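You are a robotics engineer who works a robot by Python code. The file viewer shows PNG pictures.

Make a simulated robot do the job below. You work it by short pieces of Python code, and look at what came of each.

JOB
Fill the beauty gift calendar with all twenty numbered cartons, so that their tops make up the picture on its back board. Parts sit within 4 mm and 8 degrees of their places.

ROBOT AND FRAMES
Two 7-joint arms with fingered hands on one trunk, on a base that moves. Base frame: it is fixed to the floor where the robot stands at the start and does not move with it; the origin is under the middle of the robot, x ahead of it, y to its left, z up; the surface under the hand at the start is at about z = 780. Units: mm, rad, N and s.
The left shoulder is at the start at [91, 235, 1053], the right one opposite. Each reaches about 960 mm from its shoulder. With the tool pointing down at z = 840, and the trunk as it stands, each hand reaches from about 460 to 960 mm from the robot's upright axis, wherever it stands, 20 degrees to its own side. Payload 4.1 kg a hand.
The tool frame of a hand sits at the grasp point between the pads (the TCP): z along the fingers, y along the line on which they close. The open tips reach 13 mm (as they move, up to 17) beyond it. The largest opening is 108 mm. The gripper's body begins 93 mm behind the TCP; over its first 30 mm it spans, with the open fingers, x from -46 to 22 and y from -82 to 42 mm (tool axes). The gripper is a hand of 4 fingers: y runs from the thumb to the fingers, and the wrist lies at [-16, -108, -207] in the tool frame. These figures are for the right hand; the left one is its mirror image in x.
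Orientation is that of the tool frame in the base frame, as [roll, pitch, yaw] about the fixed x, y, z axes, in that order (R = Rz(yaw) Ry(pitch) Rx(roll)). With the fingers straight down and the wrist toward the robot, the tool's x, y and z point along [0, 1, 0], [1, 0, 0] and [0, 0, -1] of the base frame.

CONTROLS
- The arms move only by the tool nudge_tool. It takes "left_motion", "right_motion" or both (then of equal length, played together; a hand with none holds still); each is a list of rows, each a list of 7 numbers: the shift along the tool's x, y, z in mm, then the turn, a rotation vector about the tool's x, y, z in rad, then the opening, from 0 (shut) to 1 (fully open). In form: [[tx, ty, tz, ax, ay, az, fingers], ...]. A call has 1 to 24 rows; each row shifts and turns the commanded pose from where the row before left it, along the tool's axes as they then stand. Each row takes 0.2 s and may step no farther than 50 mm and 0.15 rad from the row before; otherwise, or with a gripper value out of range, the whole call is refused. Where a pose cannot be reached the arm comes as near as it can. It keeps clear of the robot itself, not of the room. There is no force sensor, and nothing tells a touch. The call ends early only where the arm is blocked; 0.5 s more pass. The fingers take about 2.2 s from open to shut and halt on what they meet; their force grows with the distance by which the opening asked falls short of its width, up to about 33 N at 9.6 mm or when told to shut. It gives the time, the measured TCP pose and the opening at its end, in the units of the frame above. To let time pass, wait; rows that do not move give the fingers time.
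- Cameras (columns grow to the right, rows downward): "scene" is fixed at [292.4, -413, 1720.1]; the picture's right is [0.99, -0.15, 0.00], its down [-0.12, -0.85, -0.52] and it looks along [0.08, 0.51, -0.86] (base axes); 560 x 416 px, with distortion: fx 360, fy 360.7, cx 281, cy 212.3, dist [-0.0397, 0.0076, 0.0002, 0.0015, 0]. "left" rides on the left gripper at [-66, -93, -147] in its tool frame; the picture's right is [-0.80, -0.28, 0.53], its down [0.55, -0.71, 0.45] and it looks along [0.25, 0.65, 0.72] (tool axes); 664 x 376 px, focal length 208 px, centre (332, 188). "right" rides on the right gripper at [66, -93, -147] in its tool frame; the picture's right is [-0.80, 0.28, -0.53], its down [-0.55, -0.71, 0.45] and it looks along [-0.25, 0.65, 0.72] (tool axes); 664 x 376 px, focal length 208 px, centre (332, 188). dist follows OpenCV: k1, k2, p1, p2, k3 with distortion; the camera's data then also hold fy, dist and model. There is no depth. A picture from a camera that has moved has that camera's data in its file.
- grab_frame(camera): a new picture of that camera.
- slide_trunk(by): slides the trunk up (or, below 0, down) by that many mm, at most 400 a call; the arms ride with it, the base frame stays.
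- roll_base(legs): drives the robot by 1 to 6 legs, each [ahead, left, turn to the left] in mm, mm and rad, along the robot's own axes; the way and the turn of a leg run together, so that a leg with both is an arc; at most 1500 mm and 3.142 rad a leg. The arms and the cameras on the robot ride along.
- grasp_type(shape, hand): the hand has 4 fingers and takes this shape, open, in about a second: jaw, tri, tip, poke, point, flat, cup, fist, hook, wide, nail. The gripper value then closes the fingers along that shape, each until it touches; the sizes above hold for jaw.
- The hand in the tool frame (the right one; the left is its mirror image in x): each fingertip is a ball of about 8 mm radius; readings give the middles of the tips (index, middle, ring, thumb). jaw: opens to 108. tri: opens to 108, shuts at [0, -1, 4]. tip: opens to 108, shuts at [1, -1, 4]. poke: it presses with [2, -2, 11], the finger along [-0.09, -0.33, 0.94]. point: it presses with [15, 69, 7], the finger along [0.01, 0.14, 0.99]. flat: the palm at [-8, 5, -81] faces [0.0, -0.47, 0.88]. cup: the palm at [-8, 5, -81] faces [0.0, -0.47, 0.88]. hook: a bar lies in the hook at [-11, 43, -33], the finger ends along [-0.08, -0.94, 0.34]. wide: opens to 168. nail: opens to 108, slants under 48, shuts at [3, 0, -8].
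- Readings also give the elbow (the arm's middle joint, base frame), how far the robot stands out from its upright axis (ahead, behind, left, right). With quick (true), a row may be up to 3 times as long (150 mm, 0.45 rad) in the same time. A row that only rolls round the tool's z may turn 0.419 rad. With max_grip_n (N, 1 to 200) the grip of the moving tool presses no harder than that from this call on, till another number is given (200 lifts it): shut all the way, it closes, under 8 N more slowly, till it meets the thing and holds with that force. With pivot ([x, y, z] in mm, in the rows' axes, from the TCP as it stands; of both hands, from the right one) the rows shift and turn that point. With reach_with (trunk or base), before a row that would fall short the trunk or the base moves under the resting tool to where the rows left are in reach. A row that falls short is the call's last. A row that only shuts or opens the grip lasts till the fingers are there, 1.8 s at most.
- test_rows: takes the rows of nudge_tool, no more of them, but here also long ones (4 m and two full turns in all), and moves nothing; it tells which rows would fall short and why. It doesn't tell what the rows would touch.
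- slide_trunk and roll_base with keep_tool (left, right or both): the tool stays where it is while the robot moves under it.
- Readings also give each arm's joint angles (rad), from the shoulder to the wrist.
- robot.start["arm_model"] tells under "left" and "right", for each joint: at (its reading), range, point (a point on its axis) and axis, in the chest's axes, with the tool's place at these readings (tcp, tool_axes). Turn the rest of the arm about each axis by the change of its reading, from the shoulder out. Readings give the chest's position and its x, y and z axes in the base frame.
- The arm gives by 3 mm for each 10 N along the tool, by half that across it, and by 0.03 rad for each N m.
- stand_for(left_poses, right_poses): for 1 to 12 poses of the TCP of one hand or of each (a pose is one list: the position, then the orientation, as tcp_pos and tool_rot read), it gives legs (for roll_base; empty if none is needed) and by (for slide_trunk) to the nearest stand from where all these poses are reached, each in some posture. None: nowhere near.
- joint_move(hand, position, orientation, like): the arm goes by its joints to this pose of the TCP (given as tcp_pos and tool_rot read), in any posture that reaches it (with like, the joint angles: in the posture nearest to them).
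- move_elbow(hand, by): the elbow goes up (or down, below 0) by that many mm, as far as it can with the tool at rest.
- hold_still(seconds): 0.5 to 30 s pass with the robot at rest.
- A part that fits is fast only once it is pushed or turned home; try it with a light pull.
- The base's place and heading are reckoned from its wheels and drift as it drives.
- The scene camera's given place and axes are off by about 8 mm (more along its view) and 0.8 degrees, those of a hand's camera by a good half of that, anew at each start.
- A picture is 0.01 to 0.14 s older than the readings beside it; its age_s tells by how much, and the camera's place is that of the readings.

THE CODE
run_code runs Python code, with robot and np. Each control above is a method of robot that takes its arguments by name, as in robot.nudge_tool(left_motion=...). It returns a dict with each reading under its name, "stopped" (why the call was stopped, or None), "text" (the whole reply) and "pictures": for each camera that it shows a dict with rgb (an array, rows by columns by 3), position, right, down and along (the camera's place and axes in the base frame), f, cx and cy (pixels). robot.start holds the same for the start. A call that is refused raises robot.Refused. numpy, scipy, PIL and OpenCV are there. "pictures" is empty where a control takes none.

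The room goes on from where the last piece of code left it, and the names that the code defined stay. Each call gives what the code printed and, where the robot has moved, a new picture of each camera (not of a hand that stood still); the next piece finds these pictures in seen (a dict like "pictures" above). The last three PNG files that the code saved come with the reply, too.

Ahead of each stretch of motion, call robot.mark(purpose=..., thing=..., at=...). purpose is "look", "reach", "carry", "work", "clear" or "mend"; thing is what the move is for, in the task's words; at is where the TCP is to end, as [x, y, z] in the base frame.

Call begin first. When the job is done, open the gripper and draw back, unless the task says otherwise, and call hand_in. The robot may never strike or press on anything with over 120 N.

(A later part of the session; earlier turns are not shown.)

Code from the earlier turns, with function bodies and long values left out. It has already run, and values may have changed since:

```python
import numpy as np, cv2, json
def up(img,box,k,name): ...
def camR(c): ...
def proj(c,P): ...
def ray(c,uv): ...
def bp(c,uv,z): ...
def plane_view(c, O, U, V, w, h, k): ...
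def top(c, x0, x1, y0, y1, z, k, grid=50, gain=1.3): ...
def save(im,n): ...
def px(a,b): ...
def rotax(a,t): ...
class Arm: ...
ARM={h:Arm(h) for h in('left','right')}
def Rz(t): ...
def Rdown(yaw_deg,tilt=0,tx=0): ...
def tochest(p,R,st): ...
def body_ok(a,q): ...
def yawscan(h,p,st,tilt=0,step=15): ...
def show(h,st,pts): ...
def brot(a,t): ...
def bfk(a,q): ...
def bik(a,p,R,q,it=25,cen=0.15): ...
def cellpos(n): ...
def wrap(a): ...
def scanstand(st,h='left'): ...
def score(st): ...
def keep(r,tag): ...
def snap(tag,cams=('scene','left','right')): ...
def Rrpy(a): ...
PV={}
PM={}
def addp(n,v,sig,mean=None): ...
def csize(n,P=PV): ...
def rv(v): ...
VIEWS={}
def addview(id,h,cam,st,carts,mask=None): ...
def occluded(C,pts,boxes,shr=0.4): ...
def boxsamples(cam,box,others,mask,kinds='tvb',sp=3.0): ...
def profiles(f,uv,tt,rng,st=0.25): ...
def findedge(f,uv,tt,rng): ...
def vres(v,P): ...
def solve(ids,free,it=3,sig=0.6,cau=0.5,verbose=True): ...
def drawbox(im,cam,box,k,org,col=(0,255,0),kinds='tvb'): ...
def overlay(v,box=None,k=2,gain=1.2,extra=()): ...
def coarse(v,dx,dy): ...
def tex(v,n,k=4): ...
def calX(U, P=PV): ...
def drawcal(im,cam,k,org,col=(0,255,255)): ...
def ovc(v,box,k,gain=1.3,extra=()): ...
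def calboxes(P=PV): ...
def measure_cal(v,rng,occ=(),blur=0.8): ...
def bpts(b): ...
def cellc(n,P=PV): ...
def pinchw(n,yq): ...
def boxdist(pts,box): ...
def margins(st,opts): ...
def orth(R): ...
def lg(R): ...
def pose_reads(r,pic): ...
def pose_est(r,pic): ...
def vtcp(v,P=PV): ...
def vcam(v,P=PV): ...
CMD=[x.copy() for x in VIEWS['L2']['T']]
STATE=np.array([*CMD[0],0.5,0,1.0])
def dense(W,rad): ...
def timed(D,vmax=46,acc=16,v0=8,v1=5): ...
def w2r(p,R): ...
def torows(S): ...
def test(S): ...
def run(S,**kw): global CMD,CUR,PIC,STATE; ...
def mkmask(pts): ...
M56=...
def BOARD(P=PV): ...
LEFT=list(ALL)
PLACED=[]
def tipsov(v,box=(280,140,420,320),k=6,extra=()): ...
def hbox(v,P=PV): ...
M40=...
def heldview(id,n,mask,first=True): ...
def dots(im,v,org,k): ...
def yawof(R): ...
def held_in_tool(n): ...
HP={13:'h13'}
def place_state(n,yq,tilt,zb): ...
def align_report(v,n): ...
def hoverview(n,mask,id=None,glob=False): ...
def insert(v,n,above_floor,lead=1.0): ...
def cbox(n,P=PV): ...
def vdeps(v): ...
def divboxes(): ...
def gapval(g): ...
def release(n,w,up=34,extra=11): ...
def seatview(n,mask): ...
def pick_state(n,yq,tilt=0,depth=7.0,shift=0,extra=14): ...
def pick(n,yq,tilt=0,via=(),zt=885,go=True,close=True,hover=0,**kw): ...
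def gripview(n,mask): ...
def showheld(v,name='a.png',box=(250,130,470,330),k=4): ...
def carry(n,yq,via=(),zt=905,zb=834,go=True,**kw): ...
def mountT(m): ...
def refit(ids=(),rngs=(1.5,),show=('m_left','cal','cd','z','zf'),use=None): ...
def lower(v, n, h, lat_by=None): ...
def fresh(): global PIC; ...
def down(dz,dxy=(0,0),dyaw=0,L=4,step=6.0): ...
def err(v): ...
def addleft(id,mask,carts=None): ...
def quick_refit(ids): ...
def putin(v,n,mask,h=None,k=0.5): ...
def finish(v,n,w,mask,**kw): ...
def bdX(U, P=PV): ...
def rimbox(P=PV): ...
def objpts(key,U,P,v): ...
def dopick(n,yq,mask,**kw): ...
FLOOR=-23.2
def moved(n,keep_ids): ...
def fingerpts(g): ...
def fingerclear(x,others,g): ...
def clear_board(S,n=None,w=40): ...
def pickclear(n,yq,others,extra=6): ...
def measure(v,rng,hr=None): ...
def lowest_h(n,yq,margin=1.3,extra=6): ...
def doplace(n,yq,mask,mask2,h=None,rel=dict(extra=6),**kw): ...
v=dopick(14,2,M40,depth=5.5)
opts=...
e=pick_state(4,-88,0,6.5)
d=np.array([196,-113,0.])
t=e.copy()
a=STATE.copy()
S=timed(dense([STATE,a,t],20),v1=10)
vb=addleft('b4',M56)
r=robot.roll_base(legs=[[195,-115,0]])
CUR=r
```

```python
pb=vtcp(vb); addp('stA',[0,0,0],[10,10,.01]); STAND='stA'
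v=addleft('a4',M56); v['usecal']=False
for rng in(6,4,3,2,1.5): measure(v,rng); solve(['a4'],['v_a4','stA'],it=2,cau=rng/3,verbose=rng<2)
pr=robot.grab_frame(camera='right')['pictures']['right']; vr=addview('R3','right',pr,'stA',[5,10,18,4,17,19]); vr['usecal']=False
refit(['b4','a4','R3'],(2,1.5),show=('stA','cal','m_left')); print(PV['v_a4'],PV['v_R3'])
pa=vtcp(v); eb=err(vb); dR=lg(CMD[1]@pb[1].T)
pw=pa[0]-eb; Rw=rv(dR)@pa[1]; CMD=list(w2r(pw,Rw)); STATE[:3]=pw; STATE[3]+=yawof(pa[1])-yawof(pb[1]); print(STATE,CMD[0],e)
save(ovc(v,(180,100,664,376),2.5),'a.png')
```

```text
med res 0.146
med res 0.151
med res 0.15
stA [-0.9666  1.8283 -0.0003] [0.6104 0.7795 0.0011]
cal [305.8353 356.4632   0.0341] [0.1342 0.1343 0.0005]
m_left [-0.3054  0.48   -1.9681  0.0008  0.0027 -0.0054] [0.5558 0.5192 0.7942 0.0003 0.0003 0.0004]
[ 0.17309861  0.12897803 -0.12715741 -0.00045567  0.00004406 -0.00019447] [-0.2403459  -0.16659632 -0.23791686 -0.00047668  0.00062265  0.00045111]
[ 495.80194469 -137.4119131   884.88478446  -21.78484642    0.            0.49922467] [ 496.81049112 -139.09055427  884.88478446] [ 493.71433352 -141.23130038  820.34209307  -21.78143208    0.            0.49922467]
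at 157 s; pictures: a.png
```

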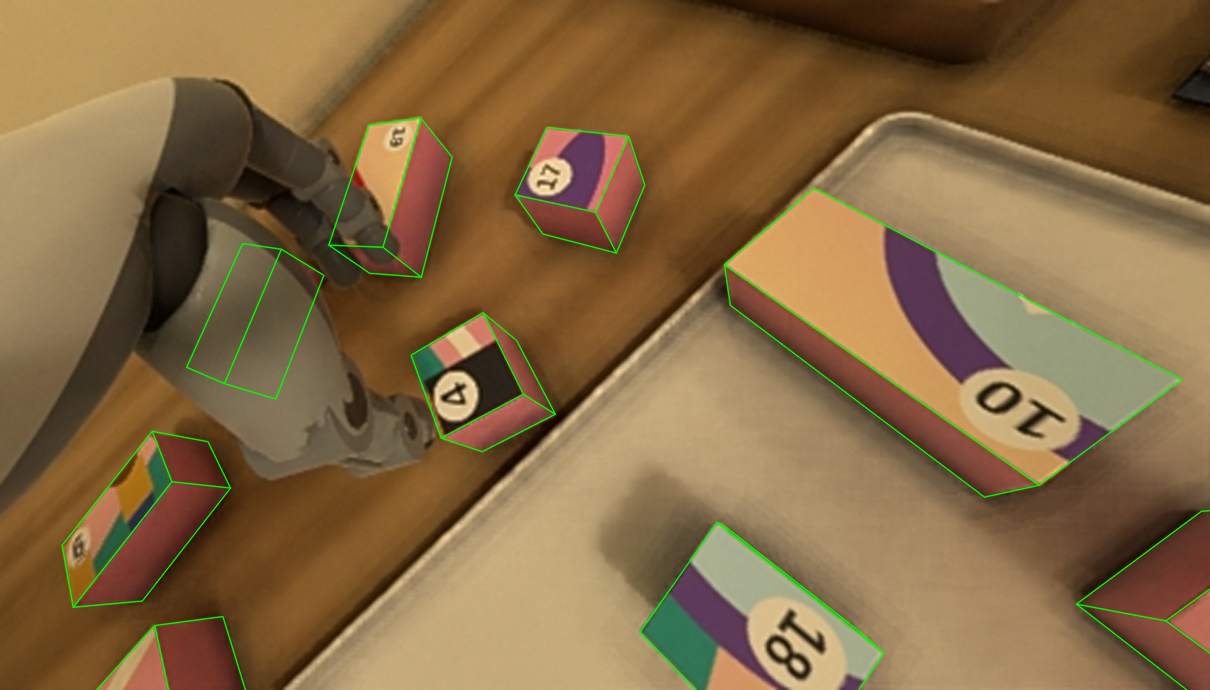

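```python
def err(v): o=PV[v['st']]; return vtcp(v)[0]-Rz(o[2])@v['cmd']-[*o[:2],0]
eb=err(vb); pw=pa[0]-eb; CMD=list(w2r(pw,Rw)); STATE[:3]=pw; v['cmd']=CMD[0].copy(); print(eb,STATE)
_pk=pick
def pick(n,yq,tilt=0,via=(),zt=885,go=True,close=True,off=(0,0),**kw):
    e=pick_state(n,yq,tilt,**kw); e[:3]+=Rdown(e[3],0)[:,:2]@np.array(off,float); a=STATE.copy(); a[2]=max(zt,a[2]); b=e.copy(); b[2]=max(zt,e[2]+25)
    if np.linalg.norm(e[:2]-STATE[:2])<15: b[2]=e[2]+30; D=dense([STATE,b,e],8)
    else:
        W=[STATE]+([a] if a[2]>STATE[2]+1 else []); pts=[a[:2],*[np.array(x[:2]) for x in via],b[:2]]; L=np.r_[0,np.cumsum(np.linalg.norm(np.diff(pts,axis=0),axis=1))]
        for i,x in enumerate(via):
            w=a+(b-a)*L[i+1]/L[-1]; w[:len(x)]=x; W.append(w)
        W+=[b,e]; D=dense(W,[25]*(len(W)-3-len(via))+[70]*len(via)+[28])
    S=timed(D,v1=4)
    q=np.array([*cellc(n)[:2],905,yq,tilt,0]); b2=b.copy(); b2[2]=905; q2=q.copy(); q2[2]=828; m=b2+(q-b2)*.5
    if b2[0]>430: m[:2]=[345,130]
    chain=np.r_[S[np.unique(np.linspace(0,len(S)-1,13).round().astype(int))],[b2+(m-b2)*t for t in np.linspace(0,1,5)],[m+(q-m)*t for t in(.25,.5,.75,1)],[q2]]
    t=test(chain); g=pinchw(n,yq)+kw.get('extra',14); cb=clear_board(D[::8],None,max(g,STATE[5]*103+2))
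    print(len(S),e.round(1),t,'| board',cb,'| near',fingerclear(e,[k for k in LEFT if k!=n],g))
    if go and t.startswith('every') and cb[0]>4:
        robot.mark(purpose='reach',thing='carton %d'%n,at=[float(x) for x in e[:3]])
        if close: S=np.r_[S,[[*S[-1][:5],0.0]]]
        r=run(S,max_grip_n=10); print(r['left_fingertips']); return True
    return S
v=dopick(4,-88,M40,depth=6.5)
if v and v['ok']: doplace(4,-88,M40,M56,via=[(335,110)])
```

```text
[ 1.69274515 -1.1116151  -0.36620124] [ 496.77708481 -139.15053274  884.88478446  -21.78484642    0.            0.49922467]
4 [ 493.6 -141.2  820.3  -21.8    0.     0.5] every row is in reach | board (252, [16.0, -108.0, -207.0], [494.0, -141.0, 825.0, -22.0, 0.0]) | near {}
rows 5 t 159.4 gap 31.9 q [1.372, 0.859, -1.826, 1.936, 0.522, -0.813, 1.539] chest z 1174.7 elbow [278.5, 194.2, 1173.5]
  read-cmd [ 3.5  1.7 -1.3  5.  -1.   1. ] [ 3.3  1.7 -0.8  3.  -0.   0. ] [-1.2  1.6  0.9  3.  -5.  -0. ]
{"left joints allow a turn about the tool's z of": [6.283, -2.094]}
[[-10.1, 21.7, 5.7], [8.7, 24.6, 4.0], [27.3, -7.0, -66.4], [1.8, -28.1, 3.3]]
med res 0.12
in hand [-2.27 -2.9  18.04] -> [-2.935 -2.575 18.21   0.007  0.001  0.047] view [-0.7916 -0.3509 -0.3929 -0.0012 -0.0005  0.0005]
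err [ 2.58  1.37 -1.45] grip ok True
18 every row is in reach | board (90, [29.0, 35.0, -40.0], [313.0, 204.0, 905.0, -62.0, 0.0])
rows 18 t 164.3 gap 32.0 q [1.388, 1.695, -2.0, 1.314, 2.712, -1.274, -2.075] chest z 1175.8 elbow [32.2, 370.3, 1277.0]
  read-cmd [ 1.7  0.4  1.   3.   2.  -1. ] [1.6 0.7 1.6 5.  2.  4. ] [-0.9  0.2  2.6  5.  -4.   1. ]
{"left joints allow a turn about the tool's z of": [1.571, -1.222]}
med res 0.171
slip [ 0.406 -0.571 -0.102  0.008  0.007  0.005] view [-1.7668  0.1099 -0.3805  0.0002 -0.     -0.0001] pts [(('c', 113), 15), (('c', 109), 66), (('c', 115), 20), (('c', 108), 54), (('c', 111), 43), (('c', 103), 6), (('c', 102), 11), (('h', 4), 87), (('k', 0), 4), (('b', 0), 62), (('r', 0), 52)]
h -22.0
bottom off cell (u,v,above dividers) [ 0.34  1.61 22.69] rot deg [ 1.12 -0.16 -0.23]
err [-0.1   0.68  0.91] corr [-0.36 -1.18] 0.23
rows 7 t 166.1 gap 32.0 q [1.232, 1.634, -1.918, 1.271, 2.744, -1.222, -2.129] chest z 1175.0 elbow [52.3, 367.9, 1250.8]
  read-cmd [ 2.8  0.3  2.1  1.   2.  -5. ] [ 3.2 -1.2  1.7  1.   1.  -3. ] [ 0.3  0.4  2.8  4.  -2.  -0. ]
{"left joints allow a turn about the tool's z of": [1.745, -1.222]}
med res 0.208
slip [-0.081  0.013  0.056  0.002  0.     0.002] view [-1.709  -0.4525 -1.3153  0.0021  0.0003  0.0012] pts [(('c', 113), 17), (('c', 109), 70), (('c', 115), 23), (('c', 108), 59), (('c', 111), 55), (('c', 103), 10), (('c', 102), 20), (('h', 4), 43), (('b', 0), 47), (('r', 0), 60)]
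bottom off cell (u,v,above dividers) [  1.25  -1.21 -21.94] rot deg [ 1.15 -0.19 -0.33]
err [ 1.27 -0.89  0.58] ok True
rows 4 t 168.2 gap 45.5 q [1.29, 1.695, -1.894, 1.326, 2.69, -1.258, -2.059] chest z 1175.0 elbow [31.4, 369.8, 1267.5]
  read-cmd [ 3.5 -1.5  2.1  4.   0.  -5. ] [ 2.2 -1.6  2.2  4.   0.  -2. ] [-0.  -0.4  3.2  5.  -3.  -0. ]
{"left joints allow a turn about the tool's z of": [1.745, -1.222]}
med res 0.202
seat 4 off [ 1.2 -0.2] yaw -0.6 dz 0.4 +- 1.0
placed 4 True
at 168 s; pictures: scene, left, a.png, b.png, c.png
```

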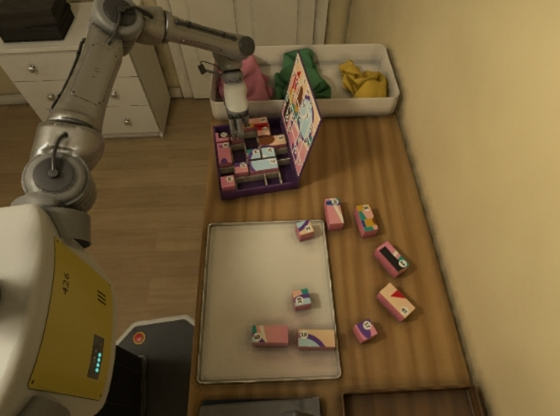

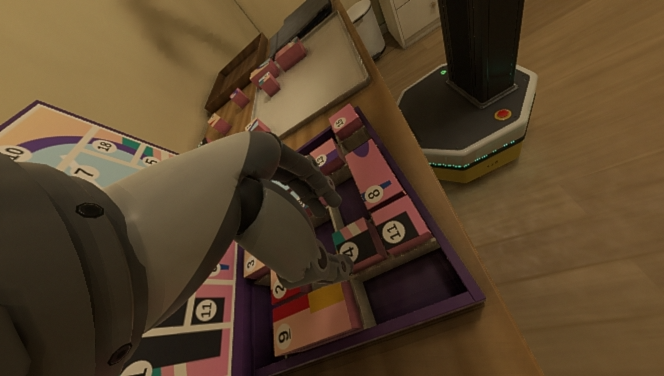

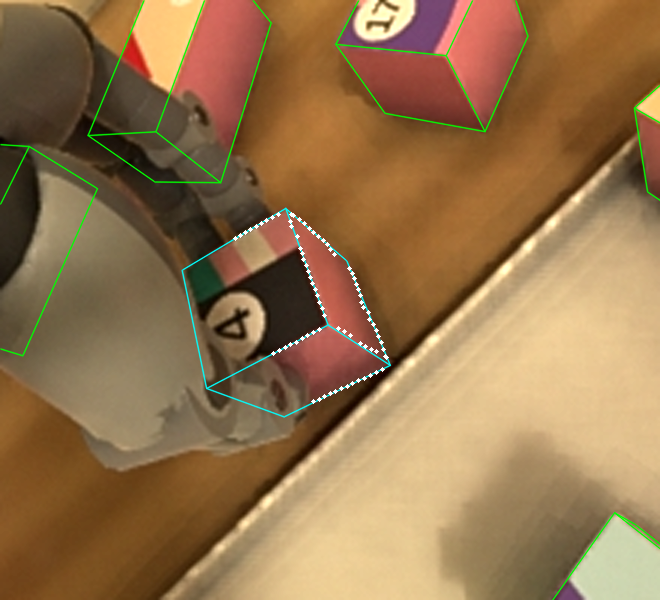

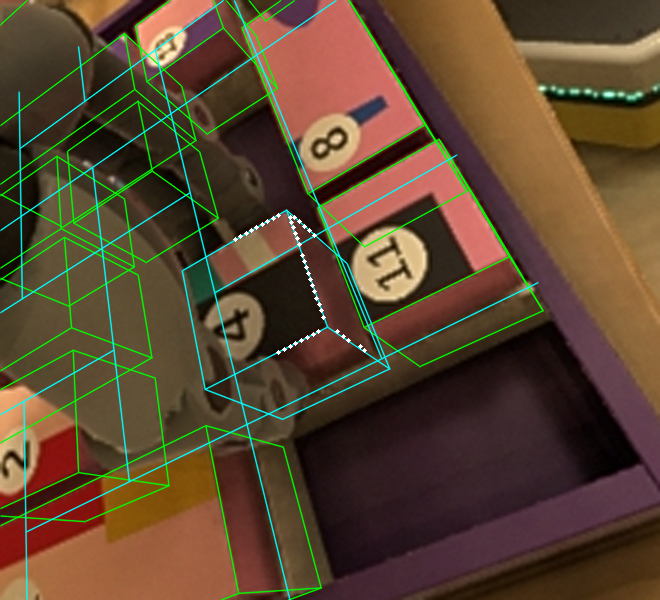

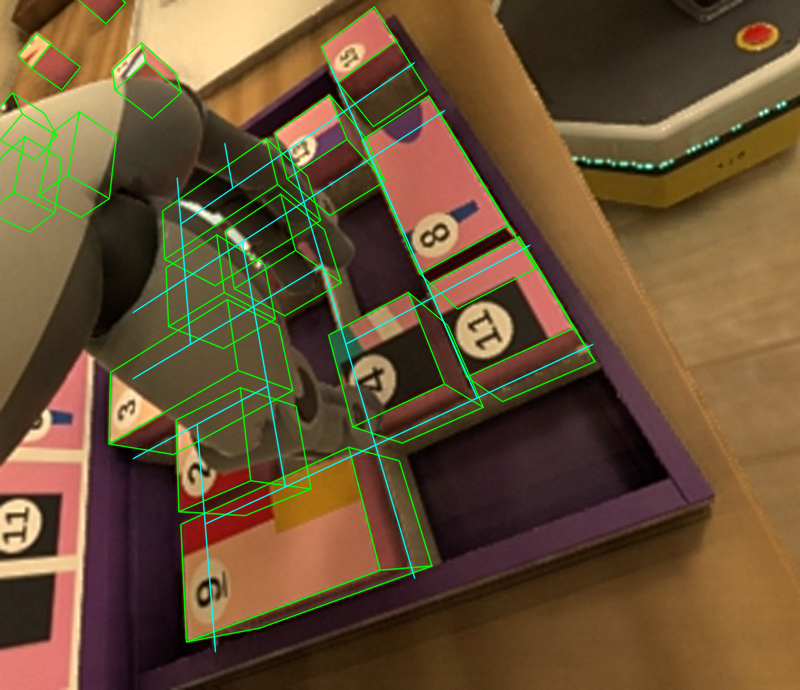

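```python
refit(['g4','o4','i4','s4'],(1.5,1.5),show=('stA','cal','zf'))
E=np.array([err(VIEWS[i]) for i in('a4','g4','o4','i4','s4')]); print(E.round(2))
def recenter(b):
    global CMD
    CMD[0]=CMD[0]+b; o=PV[STAND]; STATE[:3]=Rz(o[2])@CMD[0]+[*o[:2],0]
    for w in VIEWS.values():
        if w.get('st')==STAND and 'cmd' in w: w['cmd']=w['cmd']+b
recenter(E.mean(0)*[1,1,0])
v=dopick(17,-88,M40,depth=5.5,via=[(320,90)])
if v and v['ok']: doplace(17,-88,M40,M56)
```

```text
med res 0.15
med res 0.149
stA [-1.9367  1.1277  0.0009] [0.3047 0.3466 0.0005]
cal [305.8477 356.4102   0.0338] [0.1274 0.126  0.0005]
zf [787.3146] [1.0882]
[[ 2.35 -1.   -0.29]
 [ 3.25  1.49 -1.38]
 [ 1.33  1.01  1.01]
 [ 2.75 -0.56  0.68]
 [ 2.72 -1.83  1.57]]
20 [ 517.4 -246.2  821.4  -73.9    0.     0.5] every row is in reach | board (95, [16.0, -108.0, -207.0], [354.0, 33.0, 885.0, -79.0, 0.0]) | near {}
rows 21 t 174.8 gap 34.1 q [1.639, 0.576, -1.953, 1.588, 1.862, -0.283, -0.173] chest z 1175.9 elbow [322.8, 71.9, 1232.7]
  read-cmd [-1.8 -2.   0.4  6.   2.  -5. ] [-2.2 -1.7 -0.6  6.   2.  -4. ] [-3.9 -0.3  2.8  7.  -3.  -2. ]
{"left joints allow a turn about the tool's z of": [1.396, 0.0]}
[[-9.1, 25.9, 5.5], [10.2, 25.2, 4.4], [26.6, -4.9, -71.3], [1.3, -26.1, 3.2]]
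med res 0.157
in hand [ 1.95 -1.93 20.93] -> [ 2.168 -0.21  20.766  0.01   0.021 -0.021] view [ 0.4107  0.3094  0.4815 -0.0002 -0.0008  0.0023]
err [-1.59 -1.56  0.39] grip ok True
18 every row is in reach | board (90, [16.0, -108.0, -207.0], [356.0, 35.0, 906.0, -82.0, 0.0])
rows 18 t 179.8 gap 35.8 q [1.302, 1.897, -1.798, 1.957, 2.466, -0.993, -1.751] chest z 1175.5 elbow [-39.2, 371.8, 1291.0]
  read-cmd [ 0.5 -0.5 -1.9  5.   2.  -2. ] [ 1.  -0.4 -2.7  5.   2.  -3. ] [-1.   1.2 -1.1  5.  -1.  -2. ]
{"left joints allow a turn about the tool's z of": [2.443, -0.873]}
med res 0.151
slip [-0.267 -0.256 -0.008  0.011 -0.018  0.008] view [ 0.3334 -0.0463  0.0835 -0.0002 -0.0002  0.0004] pts [(('c', 113), 1), (('c', 115), 10), (('c', 108), 86), (('c', 107), 39), (('c', 112), 38), (('c', 114), 44), (('h', 17), 73), (('k', 0), 8), (('b', 0), 22), (('r', 0), 4)]
h -10.5
bottom off cell (u,v,above dividers) [ 0.33  0.14 19.41] rot deg [ 1.09 -0.02 -0.6 ]
err [ 1.07 -0.55 -2.19] corr [ 0.22 -0.36] 0.6
rows 5 t 181.3 gap 35.8 q [1.25, 1.85, -1.819, 1.934, 2.485, -0.922, -1.805] chest z 1175.5 elbow [-25.2, 376.5, 1284.3]
  read-cmd [ 2.2 -0.6  0.3  4.  -4.  -2. ] [ 0.  -1.9 -0.7  3.  -5.  -4. ] [-1.   0.2  0.9  3.  -8.  -5. ]
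{"left joints allow a turn about the tool's z of": [2.443, -0.873]}
med res 0.156
slip [ 0.219 -0.039 -0.098  0.     0.003  0.004] view [-0.2955  0.1784 -0.0217 -0.0008 -0.0002 -0.0004] pts [(('c', 115), 3), (('c', 108), 80), (('c', 107), 43), (('c', 112), 36), (('c', 114), 48), (('h', 17), 49), (('k', 0), 7), (('b', 0), 7), (('r', 0), 6)]
bottom off cell (u,v,above dividers) [ 0.82 -0.77 -9.5 ] rot deg [ 0.97 -0.55 -0.3 ]
err [ 0.83 -1.04 -0.21] ok True
rows 3 t 183.2 gap 45.7 q [1.272, 1.888, -1.789, 1.958, 2.473, -0.962, -1.765] chest z 1175.5 elbow [-39.2, 374.7, 1287.7]
  read-cmd [ 1.1 -1.5  0.2  4.  -5.   0. ] [ 0.4 -2.1  0.2  3.  -6.  -5. ] [-0.9 -0.5  0.6  2.  -9.  -4. ]
{"left joints allow a turn about the tool's z of": [2.443, -0.873]}
med res 0.145
seat 17 off [ 0.9 -0.1] yaw 0.6 dz 0.9 +- 1.0
placed 17 True
at 183 s; pictures: scene, left, a.png, b.png, c.png
```

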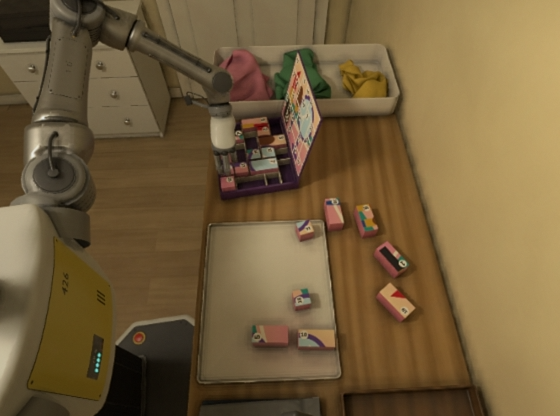

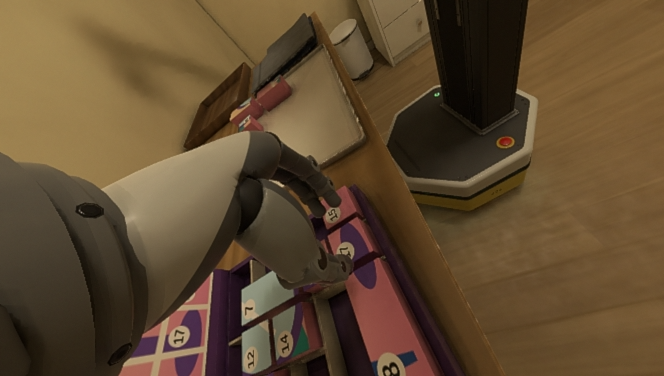

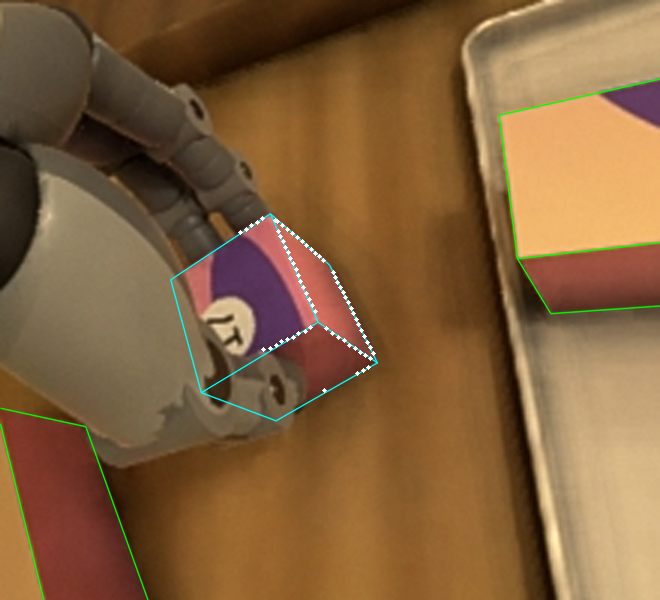

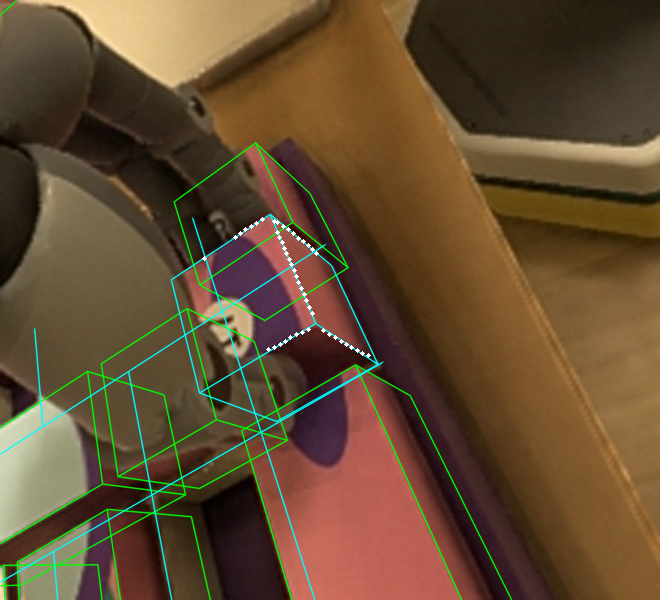

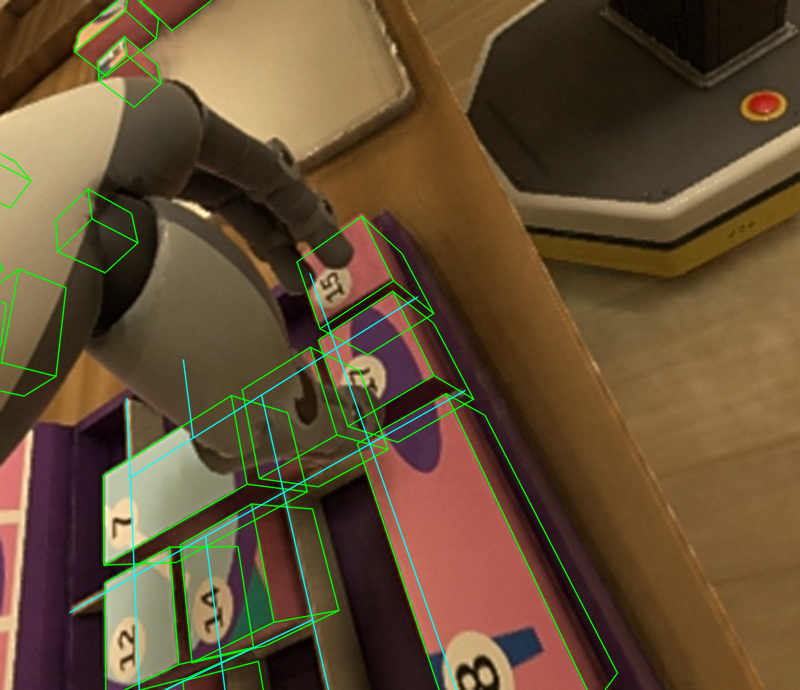

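```python
refit(['g17','o17','i17','s17'],show=('stA','cal','zf'))
v=dopick(18,2,M40,depth=6.5)
if v and v['ok']: doplace(18,2,M40,M56,via=[(335,90)])
```

```text
med res 0.148
stA [-1.8259  1.1067  0.0011] [0.2514 0.281  0.0004]
cal [305.8293 356.408    0.0338] [0.1256 0.1243 0.0005]
zf [787.3318] [1.084]
15 [ 374.9 -144.4  824.5 -176.9    0.     0.5] every row is in reach | board (69, [16.0, -108.0, -207.0], [289.0, 84.0, 885.0, -130.0, 0.0]) | near {}
rows 16 t 188.8 gap 34.5 q [1.506, 0.611, -1.653, 1.611, 2.218, -1.4, -1.991] chest z 1175.3 elbow [317.7, 95.1, 1196.1]
  read-cmd [ 2.7 -1.7  0.5  5.   1.   1. ] [ 0.6 -2.5 -0.1  3.  -0.   0. ] [-1.7 -0.7  3.2  3.  -5.   0. ]
{"left joints allow a turn about the tool's z of": [1.745, -2.094]}
[[-9.2, 25.8, 3.9], [9.8, 24.6, 4.7], [27.6, -5.0, -71.6], [1.7, -27.4, 3.5]]
med res 0.163
in hand [-1.62  0.23 19.73] -> [-2.692 -0.78  20.078 -0.001 -0.006 -0.03 ] view [-0.2942  0.4102 -0.0378  0.0007  0.0002  0.0014]
err [ 1.37 -1.66  0.2 ] grip ok True
26 every row is in reach | board (23, [9.0, 54.34174628033095, -24.0], [356.0, 246.0, 881.0, 0.0, 0.0])
rows 26 t 195.9 gap 34.3 q [1.258, 1.801, -1.97, 2.203, 0.386, -0.475, 1.473] chest z 1177.3 elbow [-8.7, 378.6, 1275.6]
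  read-cmd [-0.2 -1.7  0.6 -1.  -1.  -6. ] [ 0.4 -1.7  1.   0.  -1.  -7. ] [-3.  -0.9  3.9 -0.  -6.  -6. ]
{"left joints allow a turn about the tool's z of": [0.349, -1.92]}
med res 0.151
slip [-0.377 -0.485  0.179  0.017 -0.006  0.01 ] view [-0.0243  0.8335 -0.0157  0.0002 -0.0013  0.0007] pts [(('c', 113), 32), (('c', 109), 44), (('c', 107), 37), (('c', 103), 35), (('c', 102), 21), (('c', 112), 17), (('c', 114), 44), (('h', 18), 76), (('k', 0), 6), (('b', 0), 84), (('r', 0), 5)]
h -22.0
bottom off cell (u,v,above dividers) [-0.76 -1.32 22.18] rot deg [-0.42  0.83 -0.89]
err [ 0.06 -0.84  0.78] corr [0.68 0.9 ] 0.89
rows 7 t 198.6 gap 34.2 q [1.161, 1.726, -1.981, 2.117, 0.161, -0.445, 1.695] chest z 1177.3 elbow [12.6, 376.3, 1256.7]
  read-cmd [ 1.  -2.   2.4 -2.  -1.  -3. ] [ 0.5 -0.1  2.7 -2.   1.  -3. ] [-2.3 -0.3  4.5 -4.  -3.  -2. ]
{"left joints allow a turn about the tool's z of": [6.283, -1.92]}
med res 0.166
slip [-0.072 -0.054  0.146  0.004 -0.001  0.006] view [-1.0184  0.4784 -0.1477  0.0001 -0.0004 -0.0012] pts [(('c', 113), 33), (('c', 109), 46), (('c', 107), 36), (('c', 103), 42), (('c', 102), 25), (('c', 112), 21), (('c', 114), 53), (('h', 18), 46), (('b', 0), 87), (('r', 0), 1)]
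bottom off cell (u,v,above dividers) [ -0.57  -0.34 -20.14] rot deg [-0.56  1.15 -0.21]
err [-0.26 -0.58  2.39] ok True
rows 4 t 200.6 gap 45.3 q [1.255, 1.78, -1.997, 2.183, 0.326, -0.475, 1.545] chest z 1177.2 elbow [0.4, 373.9, 1272.5]
  read-cmd [-1.  -2.3  2.6 -2.  -1.  -3. ] [ 1.3 -3.1  1.6 -1.   0.  -2. ] [-1.8 -0.9  4.2 -1.  -4.  -2. ]
{"left joints allow a turn about the tool's z of": [0.349, -1.92]}
med res 0.158
seat 18 off [0.1 1. ] yaw -0.4 dz 0.1 +- 1.0
placed 18 True
at 201 s; pictures: scene, left, a.png, b.png, c.png
```

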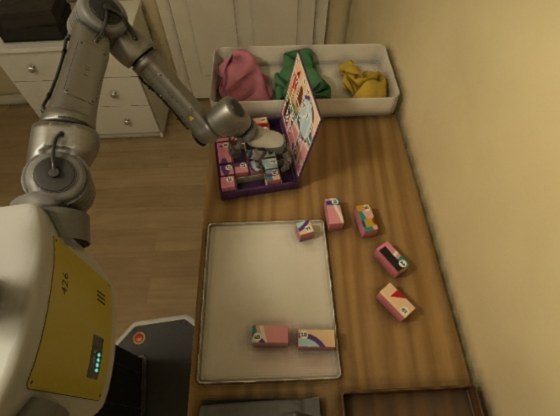

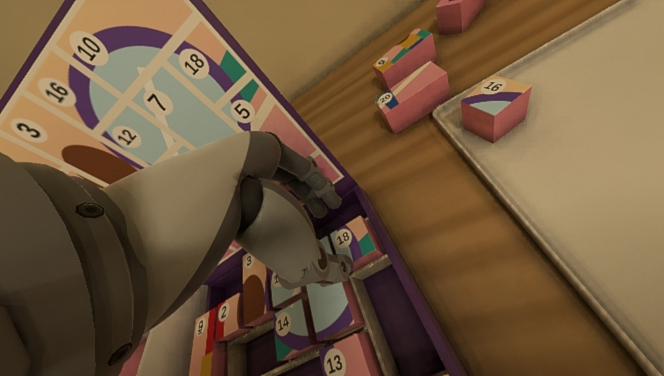

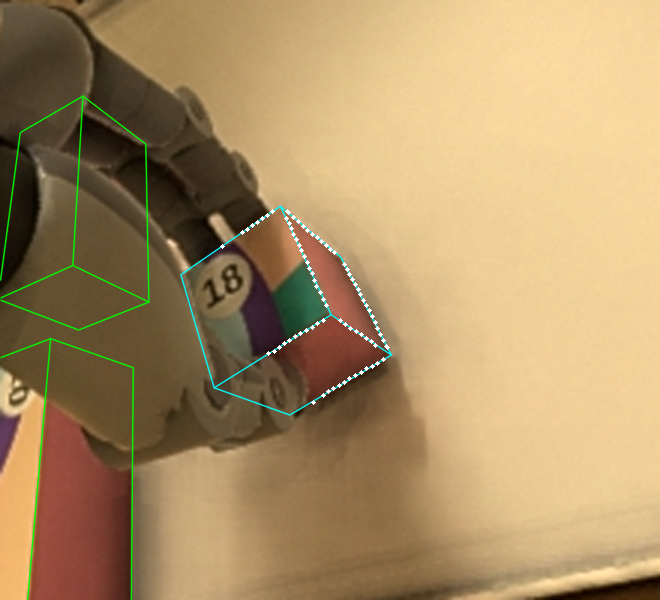

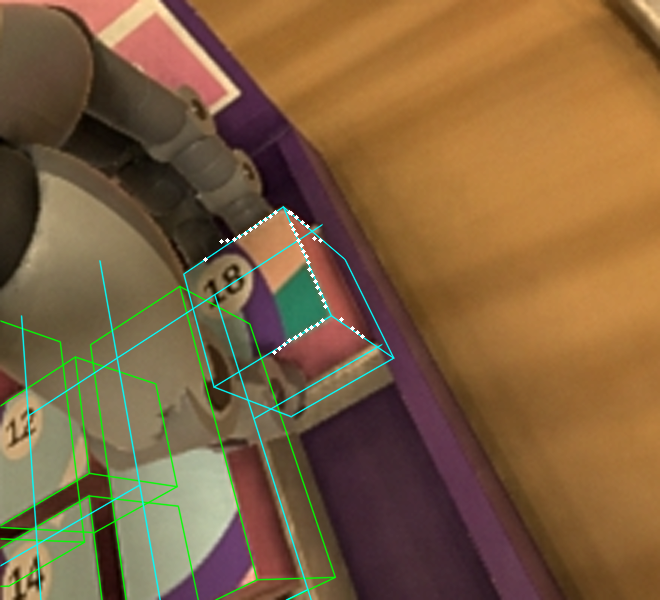

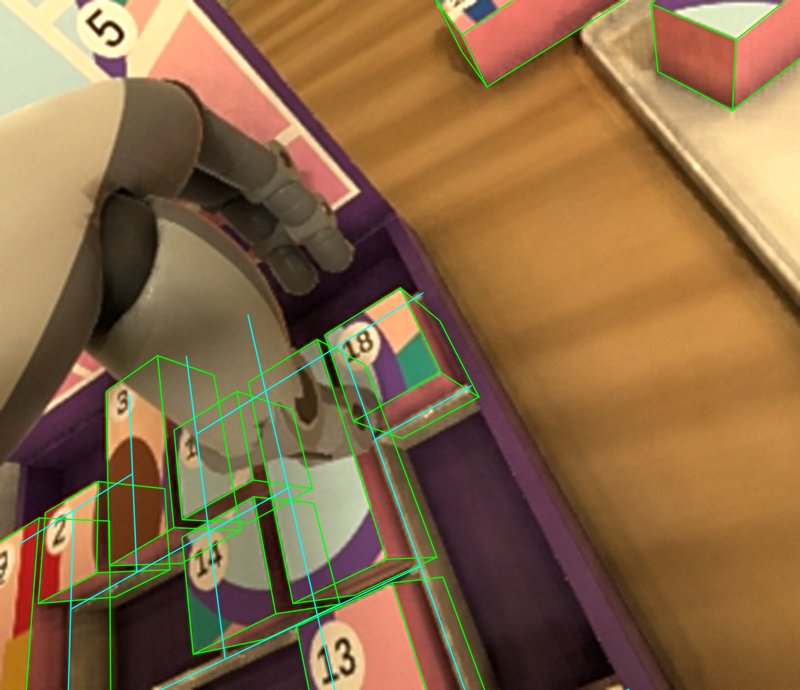

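```python
refit(['g18','o18','i18','s18'],show=('stA','cal','zf'))
def arm_clear(S,q=None,swivel=0):
    a=ARM['left']; q=np.array(CUR['left_joint angles'] if q is None else q); Rc=orth(np.array(CUR['chest axes']).T); pc=np.array(CUR['chest position']); best=(1e9,); B=BOARD()
    for x in S:
        q,ok=a.ik(Rc.T@(x[:3]-pc),Rc.T@Rdown(x[3],x[4]),q,it=15,mar=0.02)
        t,R,Ps,As=a.fk(q); W5=Ps[4]+As[4]*((Ps[5]-Ps[4])@As[4]); ext=Ps[5]+(Ps[5]-W5)*0.3
        for nm,p0,p1,r in(('upper',Ps[2],Ps[3],60),('fore',Ps[3],W5,50),('j6',W5,ext,52),('j7',Ps[5],Ps[6],50)):
            P=(p0+(p1-p0)*np.linspace(0,1,8)[:,None])@Rc.T+pc; d=boxdist(P,B).min()-r
            if d<best[0]: best=(round(d),nm,x[:4].round().tolist(),(Rc@Ps[3]+pc).round().tolist())
    return best,q
S=pick(6,2,via=[(372,95)],depth=5.5,go=False); print(arm_clear(S)); q6=arm_clear(S)[1]; print(q6.round(2))
S=pick(20,2,via=[(372,110)],depth=5.5,go=False); print(arm_clear(S))
```

```text
med res 0.149
stA [-1.9566  1.3376  0.0011] [0.2113 0.2364 0.0004]
cal [305.8461 356.4369   0.0338] [0.1221 0.1208 0.0004]
zf [787.2203] [1.078]
12 [604.3  59.5 821.2   2.1   0.    0.5] every row is in reach | board (9, [9.0, 63.84335950579038, -24.0], [357.0, 247.0, 865.0, 1.0, 0.0]) | near {}
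((80, 'fore', [604.0, 60.0, 821.0, 2.0], [249.0, 241.0, 1194.0]), array([ 1.38099064,  0.99652433, -1.89647256,  1.6038067 ,  0.73104057, -0.64854786,  1.53886532]))
[ 1.38  1.   -1.9   1.6   0.73 -0.65  1.54]
10 [516.1  95.2 821.2  -3.    0.    0.5] left hand would fall short: row 20 (row 20: joint 3 at its end (1 is at the shoulder); short by 14.0 mm and 0.0 rad; another posture of the arm reaches the last pose; with reach_with the robot looks for a place from which the rows are in reach) | board (9, [9.0, 63.84335950579038, -24.0], [357.0, 247.0, 865.0, 1.0, 0.0]) | near {6: 4.8}
((51, 'j7', [516.0, 95.0, 821.0, -3.0], [186.0, 304.0, 1207.0]), array([ 1.31487544,  1.22329672, -1.90425321,  1.87854832,  0.51112481, -0.63511251,  1.58741148]))
at 201 s; pictures: scene
```

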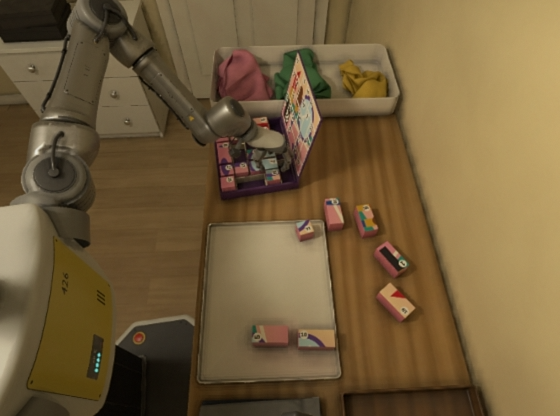

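```python
robot.mark(purpose='reach',thing='carton 6',at=[604.0,60.0,821.0])
r=robot.move_elbow(hand='left',by=-130); CUR=r; print(r['left_tcp_pos'],r['left_tool_rot'],r['left_joint angles'],r['left_elbow'],r['stopped'],CMD[0])
S=pick(6,2,via=[(352,105)],depth=5.5,go=False); print(arm_clear(S))
S=pick(20,2,via=[(352,110)],depth=5.5,go=False); print(arm_clear(S))
```

```text
[358.2, 243.2, 867.5] [3.141, 0.004, 1.588] [-0.052, 1.531, -0.361, 2.215, 0.733, -0.82, 0.977] [-55.9, 391.7, 1148.1] None [359.16381319 245.21226152 865.11299601]
13 [604.3  59.5 821.2   2.1   0.    0.5] every row is in reach | board (9, [9.0, 63.84335950579038, -24.0], [357.0, 247.0, 865.0, 1.0, 0.0]) | near {}
((75, 'j6', [561.0, 67.0, 884.0, 2.0], [175.0, 270.0, 1031.0]), array([ 0.77104913,  0.79023557, -0.82955296,  1.56653574,  0.6022934 , -1.14626877,  0.88441067]))
10 [516.1  95.2 821.2  -3.    0.    0.5] every row is in reach | board (9, [9.0, 63.84335950579038, -24.0], [357.0, 247.0, 865.0, 1.0, 0.0]) | near {6: 4.8}
((48, 'j6', [516.0, 95.0, 821.0, -3.0], [120.0, 299.0, 1010.0]), array([ 0.57140076,  0.98232278, -0.75836793,  1.87851732,  0.61792506, -1.12932552,  0.87199011]))
at 203 s; pictures: scene
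```

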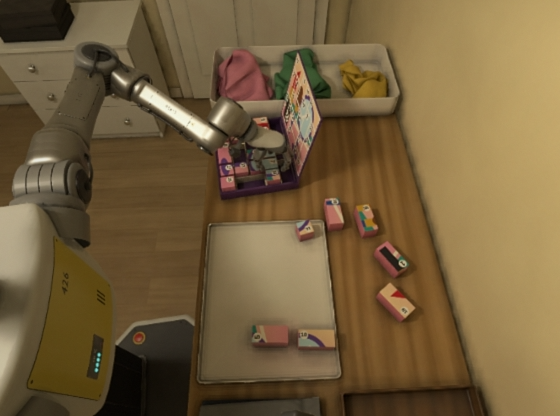

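```python
def dopick2(n,yq,mask,mask_open,tol=1.3,**kw):
    if pick(n,yq,close=False,**kw) is not True: return None
    w=addleft('a%d'%n,mask_open)
    for rng in(3,2): measure(w,rng); solve([w['id']],['v_'+w['id']],it=2,cau=rng/3,verbose=False)
    ee=err(w); dr=lg(pose_est(CUR,PIC)[1]@CMD[1].T); print('err open',ee.round(2),(1000*dr).round())
    if np.linalg.norm(dr)>0.015 or np.abs(ee).max()>5: print('TOUCH?'); return None
    x=STATE.copy(); S=[]
    if abs(ee[2])>tol: x[2]-=ee[2]*0.8; S+=[x.copy(),x.copy()]
    x[5]=0; run(S+[x],max_grip_n=10); print(CUR['left_fingertips'])
    v=gripview(n,mask); showheld(v,k=3); h=PV[HP[n]]-PM[HP[n]]; w=pinchw(n,yq)
    v['ok']=w-9<CUR['left_finger_gap']<w+2 and np.abs(h[:3]).max()<4.5 and np.abs(h[3:5]).max()<0.05 and abs(h[5])<0.1
    print('err',err(v).round(2),'grip ok',v['ok']); return v
v=dopick2(6,2,M40,M56,via=[(352,105)],depth=5.5)
```

```text
13 [604.3  59.5 821.2   2.1   0.    0.5] every row is in reach | board (9, [9.0, 63.84335950579038, -24.0], [357.0, 247.0, 865.0, 1.0, 0.0]) | near {}
rows 13 t 206.7 gap 52.4 q [0.764, 0.792, -0.813, 1.585, 0.597, -1.155, 0.881] chest z 1176.1 elbow [194.0, 231.9, 1005.4]
  read-cmd [ 1.   1.5  0.9 -4.  -5.  -2. ] [ 1.7  1.1  0.8 -1.  -5.  -2. ] [-1.5 -0.6  3.4 -2.  -7.  -3. ]
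{"left joints allow a turn about the tool's z of": [1.745, -2.094]}
[[-9.0, 34.8, 4.0], [9.6, 35.1, 4.8], [26.8, -8.1, -60.0], [2.4, -35.6, 2.4]]
err open [0.96 0.34 1.  ] [-2. -5. -2.]
rows 1 t 208.4 gap 34.8 q [0.764, 0.792, -0.813, 1.585, 0.597, -1.155, 0.881] chest z 1176.1 elbow [194.0, 231.9, 1005.4]
  read-cmd [ 0.9  1.6  0.8 -4.  -5.  -2. ] [ 1.5  1.1  0.6 -1.  -4.  -2. ] [-1.5 -0.6  3.4 -2.  -7.  -3. ]
{"left joints allow a turn about the tool's z of": [1.745, -2.094]}
[[-9.7, 23.5, 3.8], [8.9, 24.2, 3.9], [27.1, -7.9, -66.3], [2.2, -27.6, 2.9]]
med res 0.196
in hand [-0.45 -1.94 21.24] -> [-0.29  -1.146 21.659  0.011  0.002 -0.006] view [-0.466  -0.8115  0.013   0.0001 -0.0022  0.001 ]
err [0.78 0.54 0.7 ] grip ok True
at 208 s; pictures: scene, left, a.png
```

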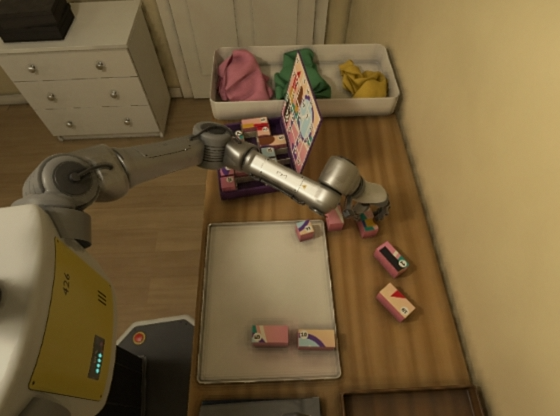

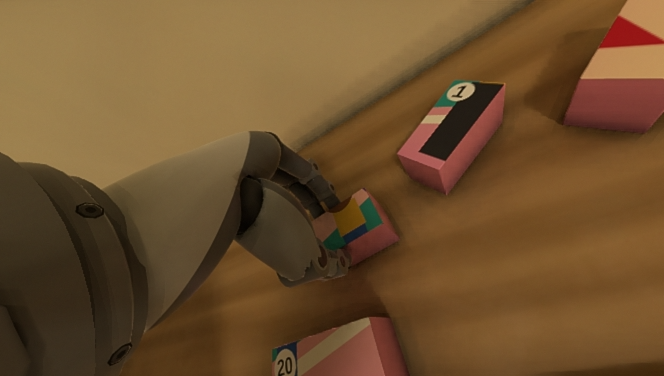

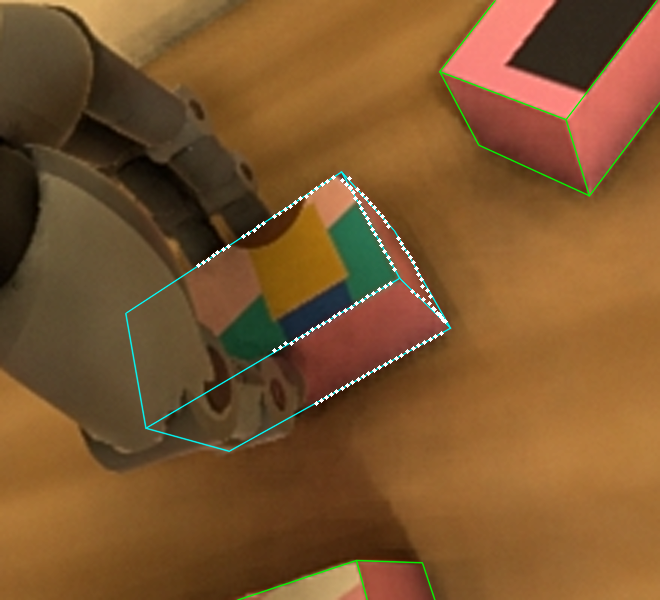

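```python
doplace(6,2,M40,M56,via=[(325,100)])
```

```text
17 every row is in reach | board (67, [9.0, 54.34335950579038, -24.0], [306.0, 403.0, 880.0, 2.0, 0.0])
rows 17 t 213.1 gap 33.7 q [-0.705, 1.651, 0.218, 1.962, 1.194, -0.487, 0.485] chest z 1178.6 elbow [-119.5, 389.2, 1220.7]
  read-cmd [ 1.3 -1.1  2.1  4.  -0.  -1. ] [-0.4 -0.3  1.7  4.  -2.  -3. ] [-3.6 -0.6  2.7  1.  -6.  -1. ]
{"left joints allow a turn about the tool's z of": [0.0, -2.443]}
med res 0.17
slip [-0.518 -0.518  0.353  0.014 -0.024  0.01 ] view [-0.4026  0.0907 -0.3986 -0.0006  0.     -0.0005] pts [(('c', 113), 71), (('c', 109), 10), (('c', 115), 28), (('c', 108), 111), (('c', 111), 25), (('c', 107), 75), (('c', 103), 23), (('c', 112), 36), (('c', 114), 44), (('c', 104), 36), (('c', 117), 101), (('c', 118), 44), (('h', 6), 109), (('k', 0), 9), (('b', 0), 157), (('r', 0), 33)]
h -12.0
bottom off cell (u,v,above dividers) [-0.81 -1.52 22.88] rot deg [-0.92  1.81 -0.72]
err [-0.01 -0.63  1.53] corr [0.66 1.17] 0.72
rows 5 t 214.6 gap 34.1 q [-0.557, 1.621, 0.023, 1.932, 1.094, -0.463, 0.548] chest z 1175.5 elbow [-113.5, 390.3, 1198.3]
  read-cmd [0.7 1.4 2.  4.  1.  2. ] [ 0.2  2.1  1.8  4.  -1.   2. ] [-3.7  1.7  3.8  3.  -4.   3. ]
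{"left joints allow a turn about the tool's z of": [0.0, -2.443]}
med res 0.201
slip [-0.68   0.745 -0.206  0.012 -0.007 -0.012] view [-0.4814 -0.3847  1.0753 -0.0009  0.0006 -0.0003] pts [(('c', 113), 86), (('c', 109), 6), (('c', 115), 22), (('c', 108), 118), (('c', 111), 26), (('c', 107), 87), (('c', 103), 27), (('c', 112), 40), (('c', 114), 54), (('c', 104), 32), (('c', 117), 117), (('c', 118), 51), (('h', 6), 52), (('k', 0), 3), (('b', 0), 134), (('r', 0), 4)]
bottom off cell (u,v,above dividers) [ 0.37  0.73 -9.56] rot deg [-1.38  2.54  0.96]
err [0.01 1.35 2.99] ok False
placed 6 False
at 215 s; pictures: scene, left, b.png
```

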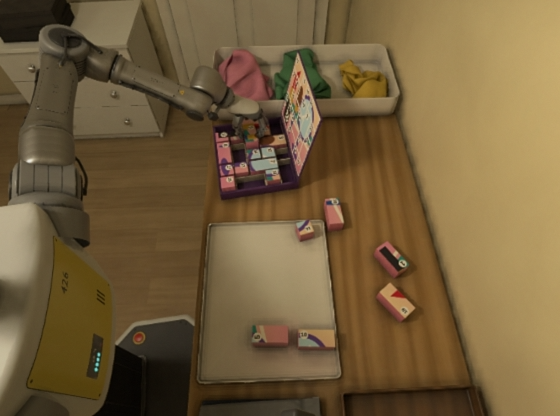

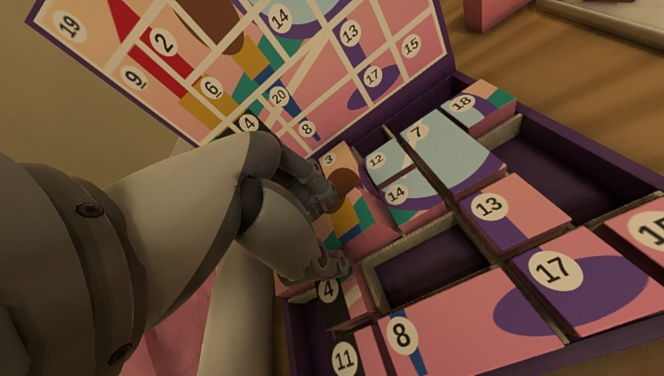

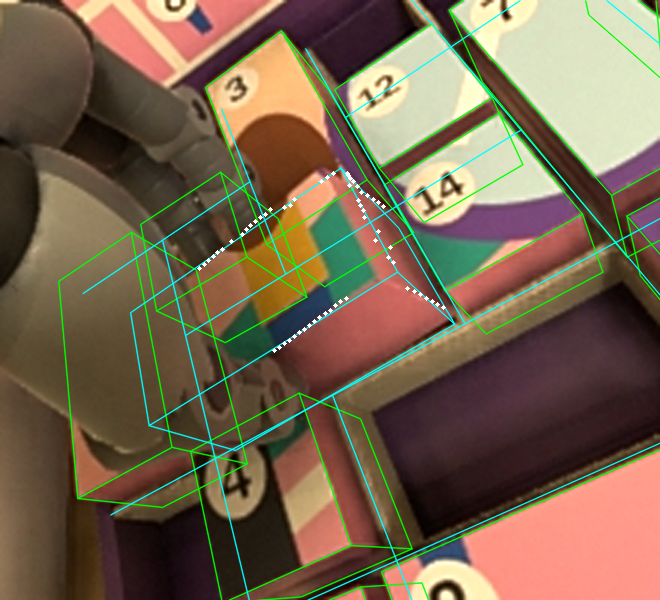

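```python
v=VIEWS['i6']; fresh()
up(np.clip(PIC['rgb']*1.7,0,255).astype(np.uint8),(280,160,420,300),7,'a.png')
up(np.clip(VIEWS['o6']['cam']['rgb']*1.7,0,255).astype(np.uint8),(280,160,420,300),5,'b.png')
sc=robot.grab_frame(camera='scene')['pictures']['scene']; up(np.clip(sc['rgb']*1.5,0,255).astype(np.uint8),(210,100,300,190),9,'c.png')
print(CUR['left_fingertips'],VIEWS['o6']['r']['left_fingertips'])
```

```text
cam moved [0. 0. 0.] ages 0.028 0.028
[[-10.0, 23.6, 4.1], [9.7, 23.8, 5.0], [26.9, -4.5, -71.0], [2.2, -27.6, 2.9]] [[-10.0, 23.6, 4.1], [8.8, 23.9, 3.9], [26.9, -4.5, -71.0], [2.2, -27.6, 2.9]]
at 215 s; pictures: a.png, b.png, c.png
```

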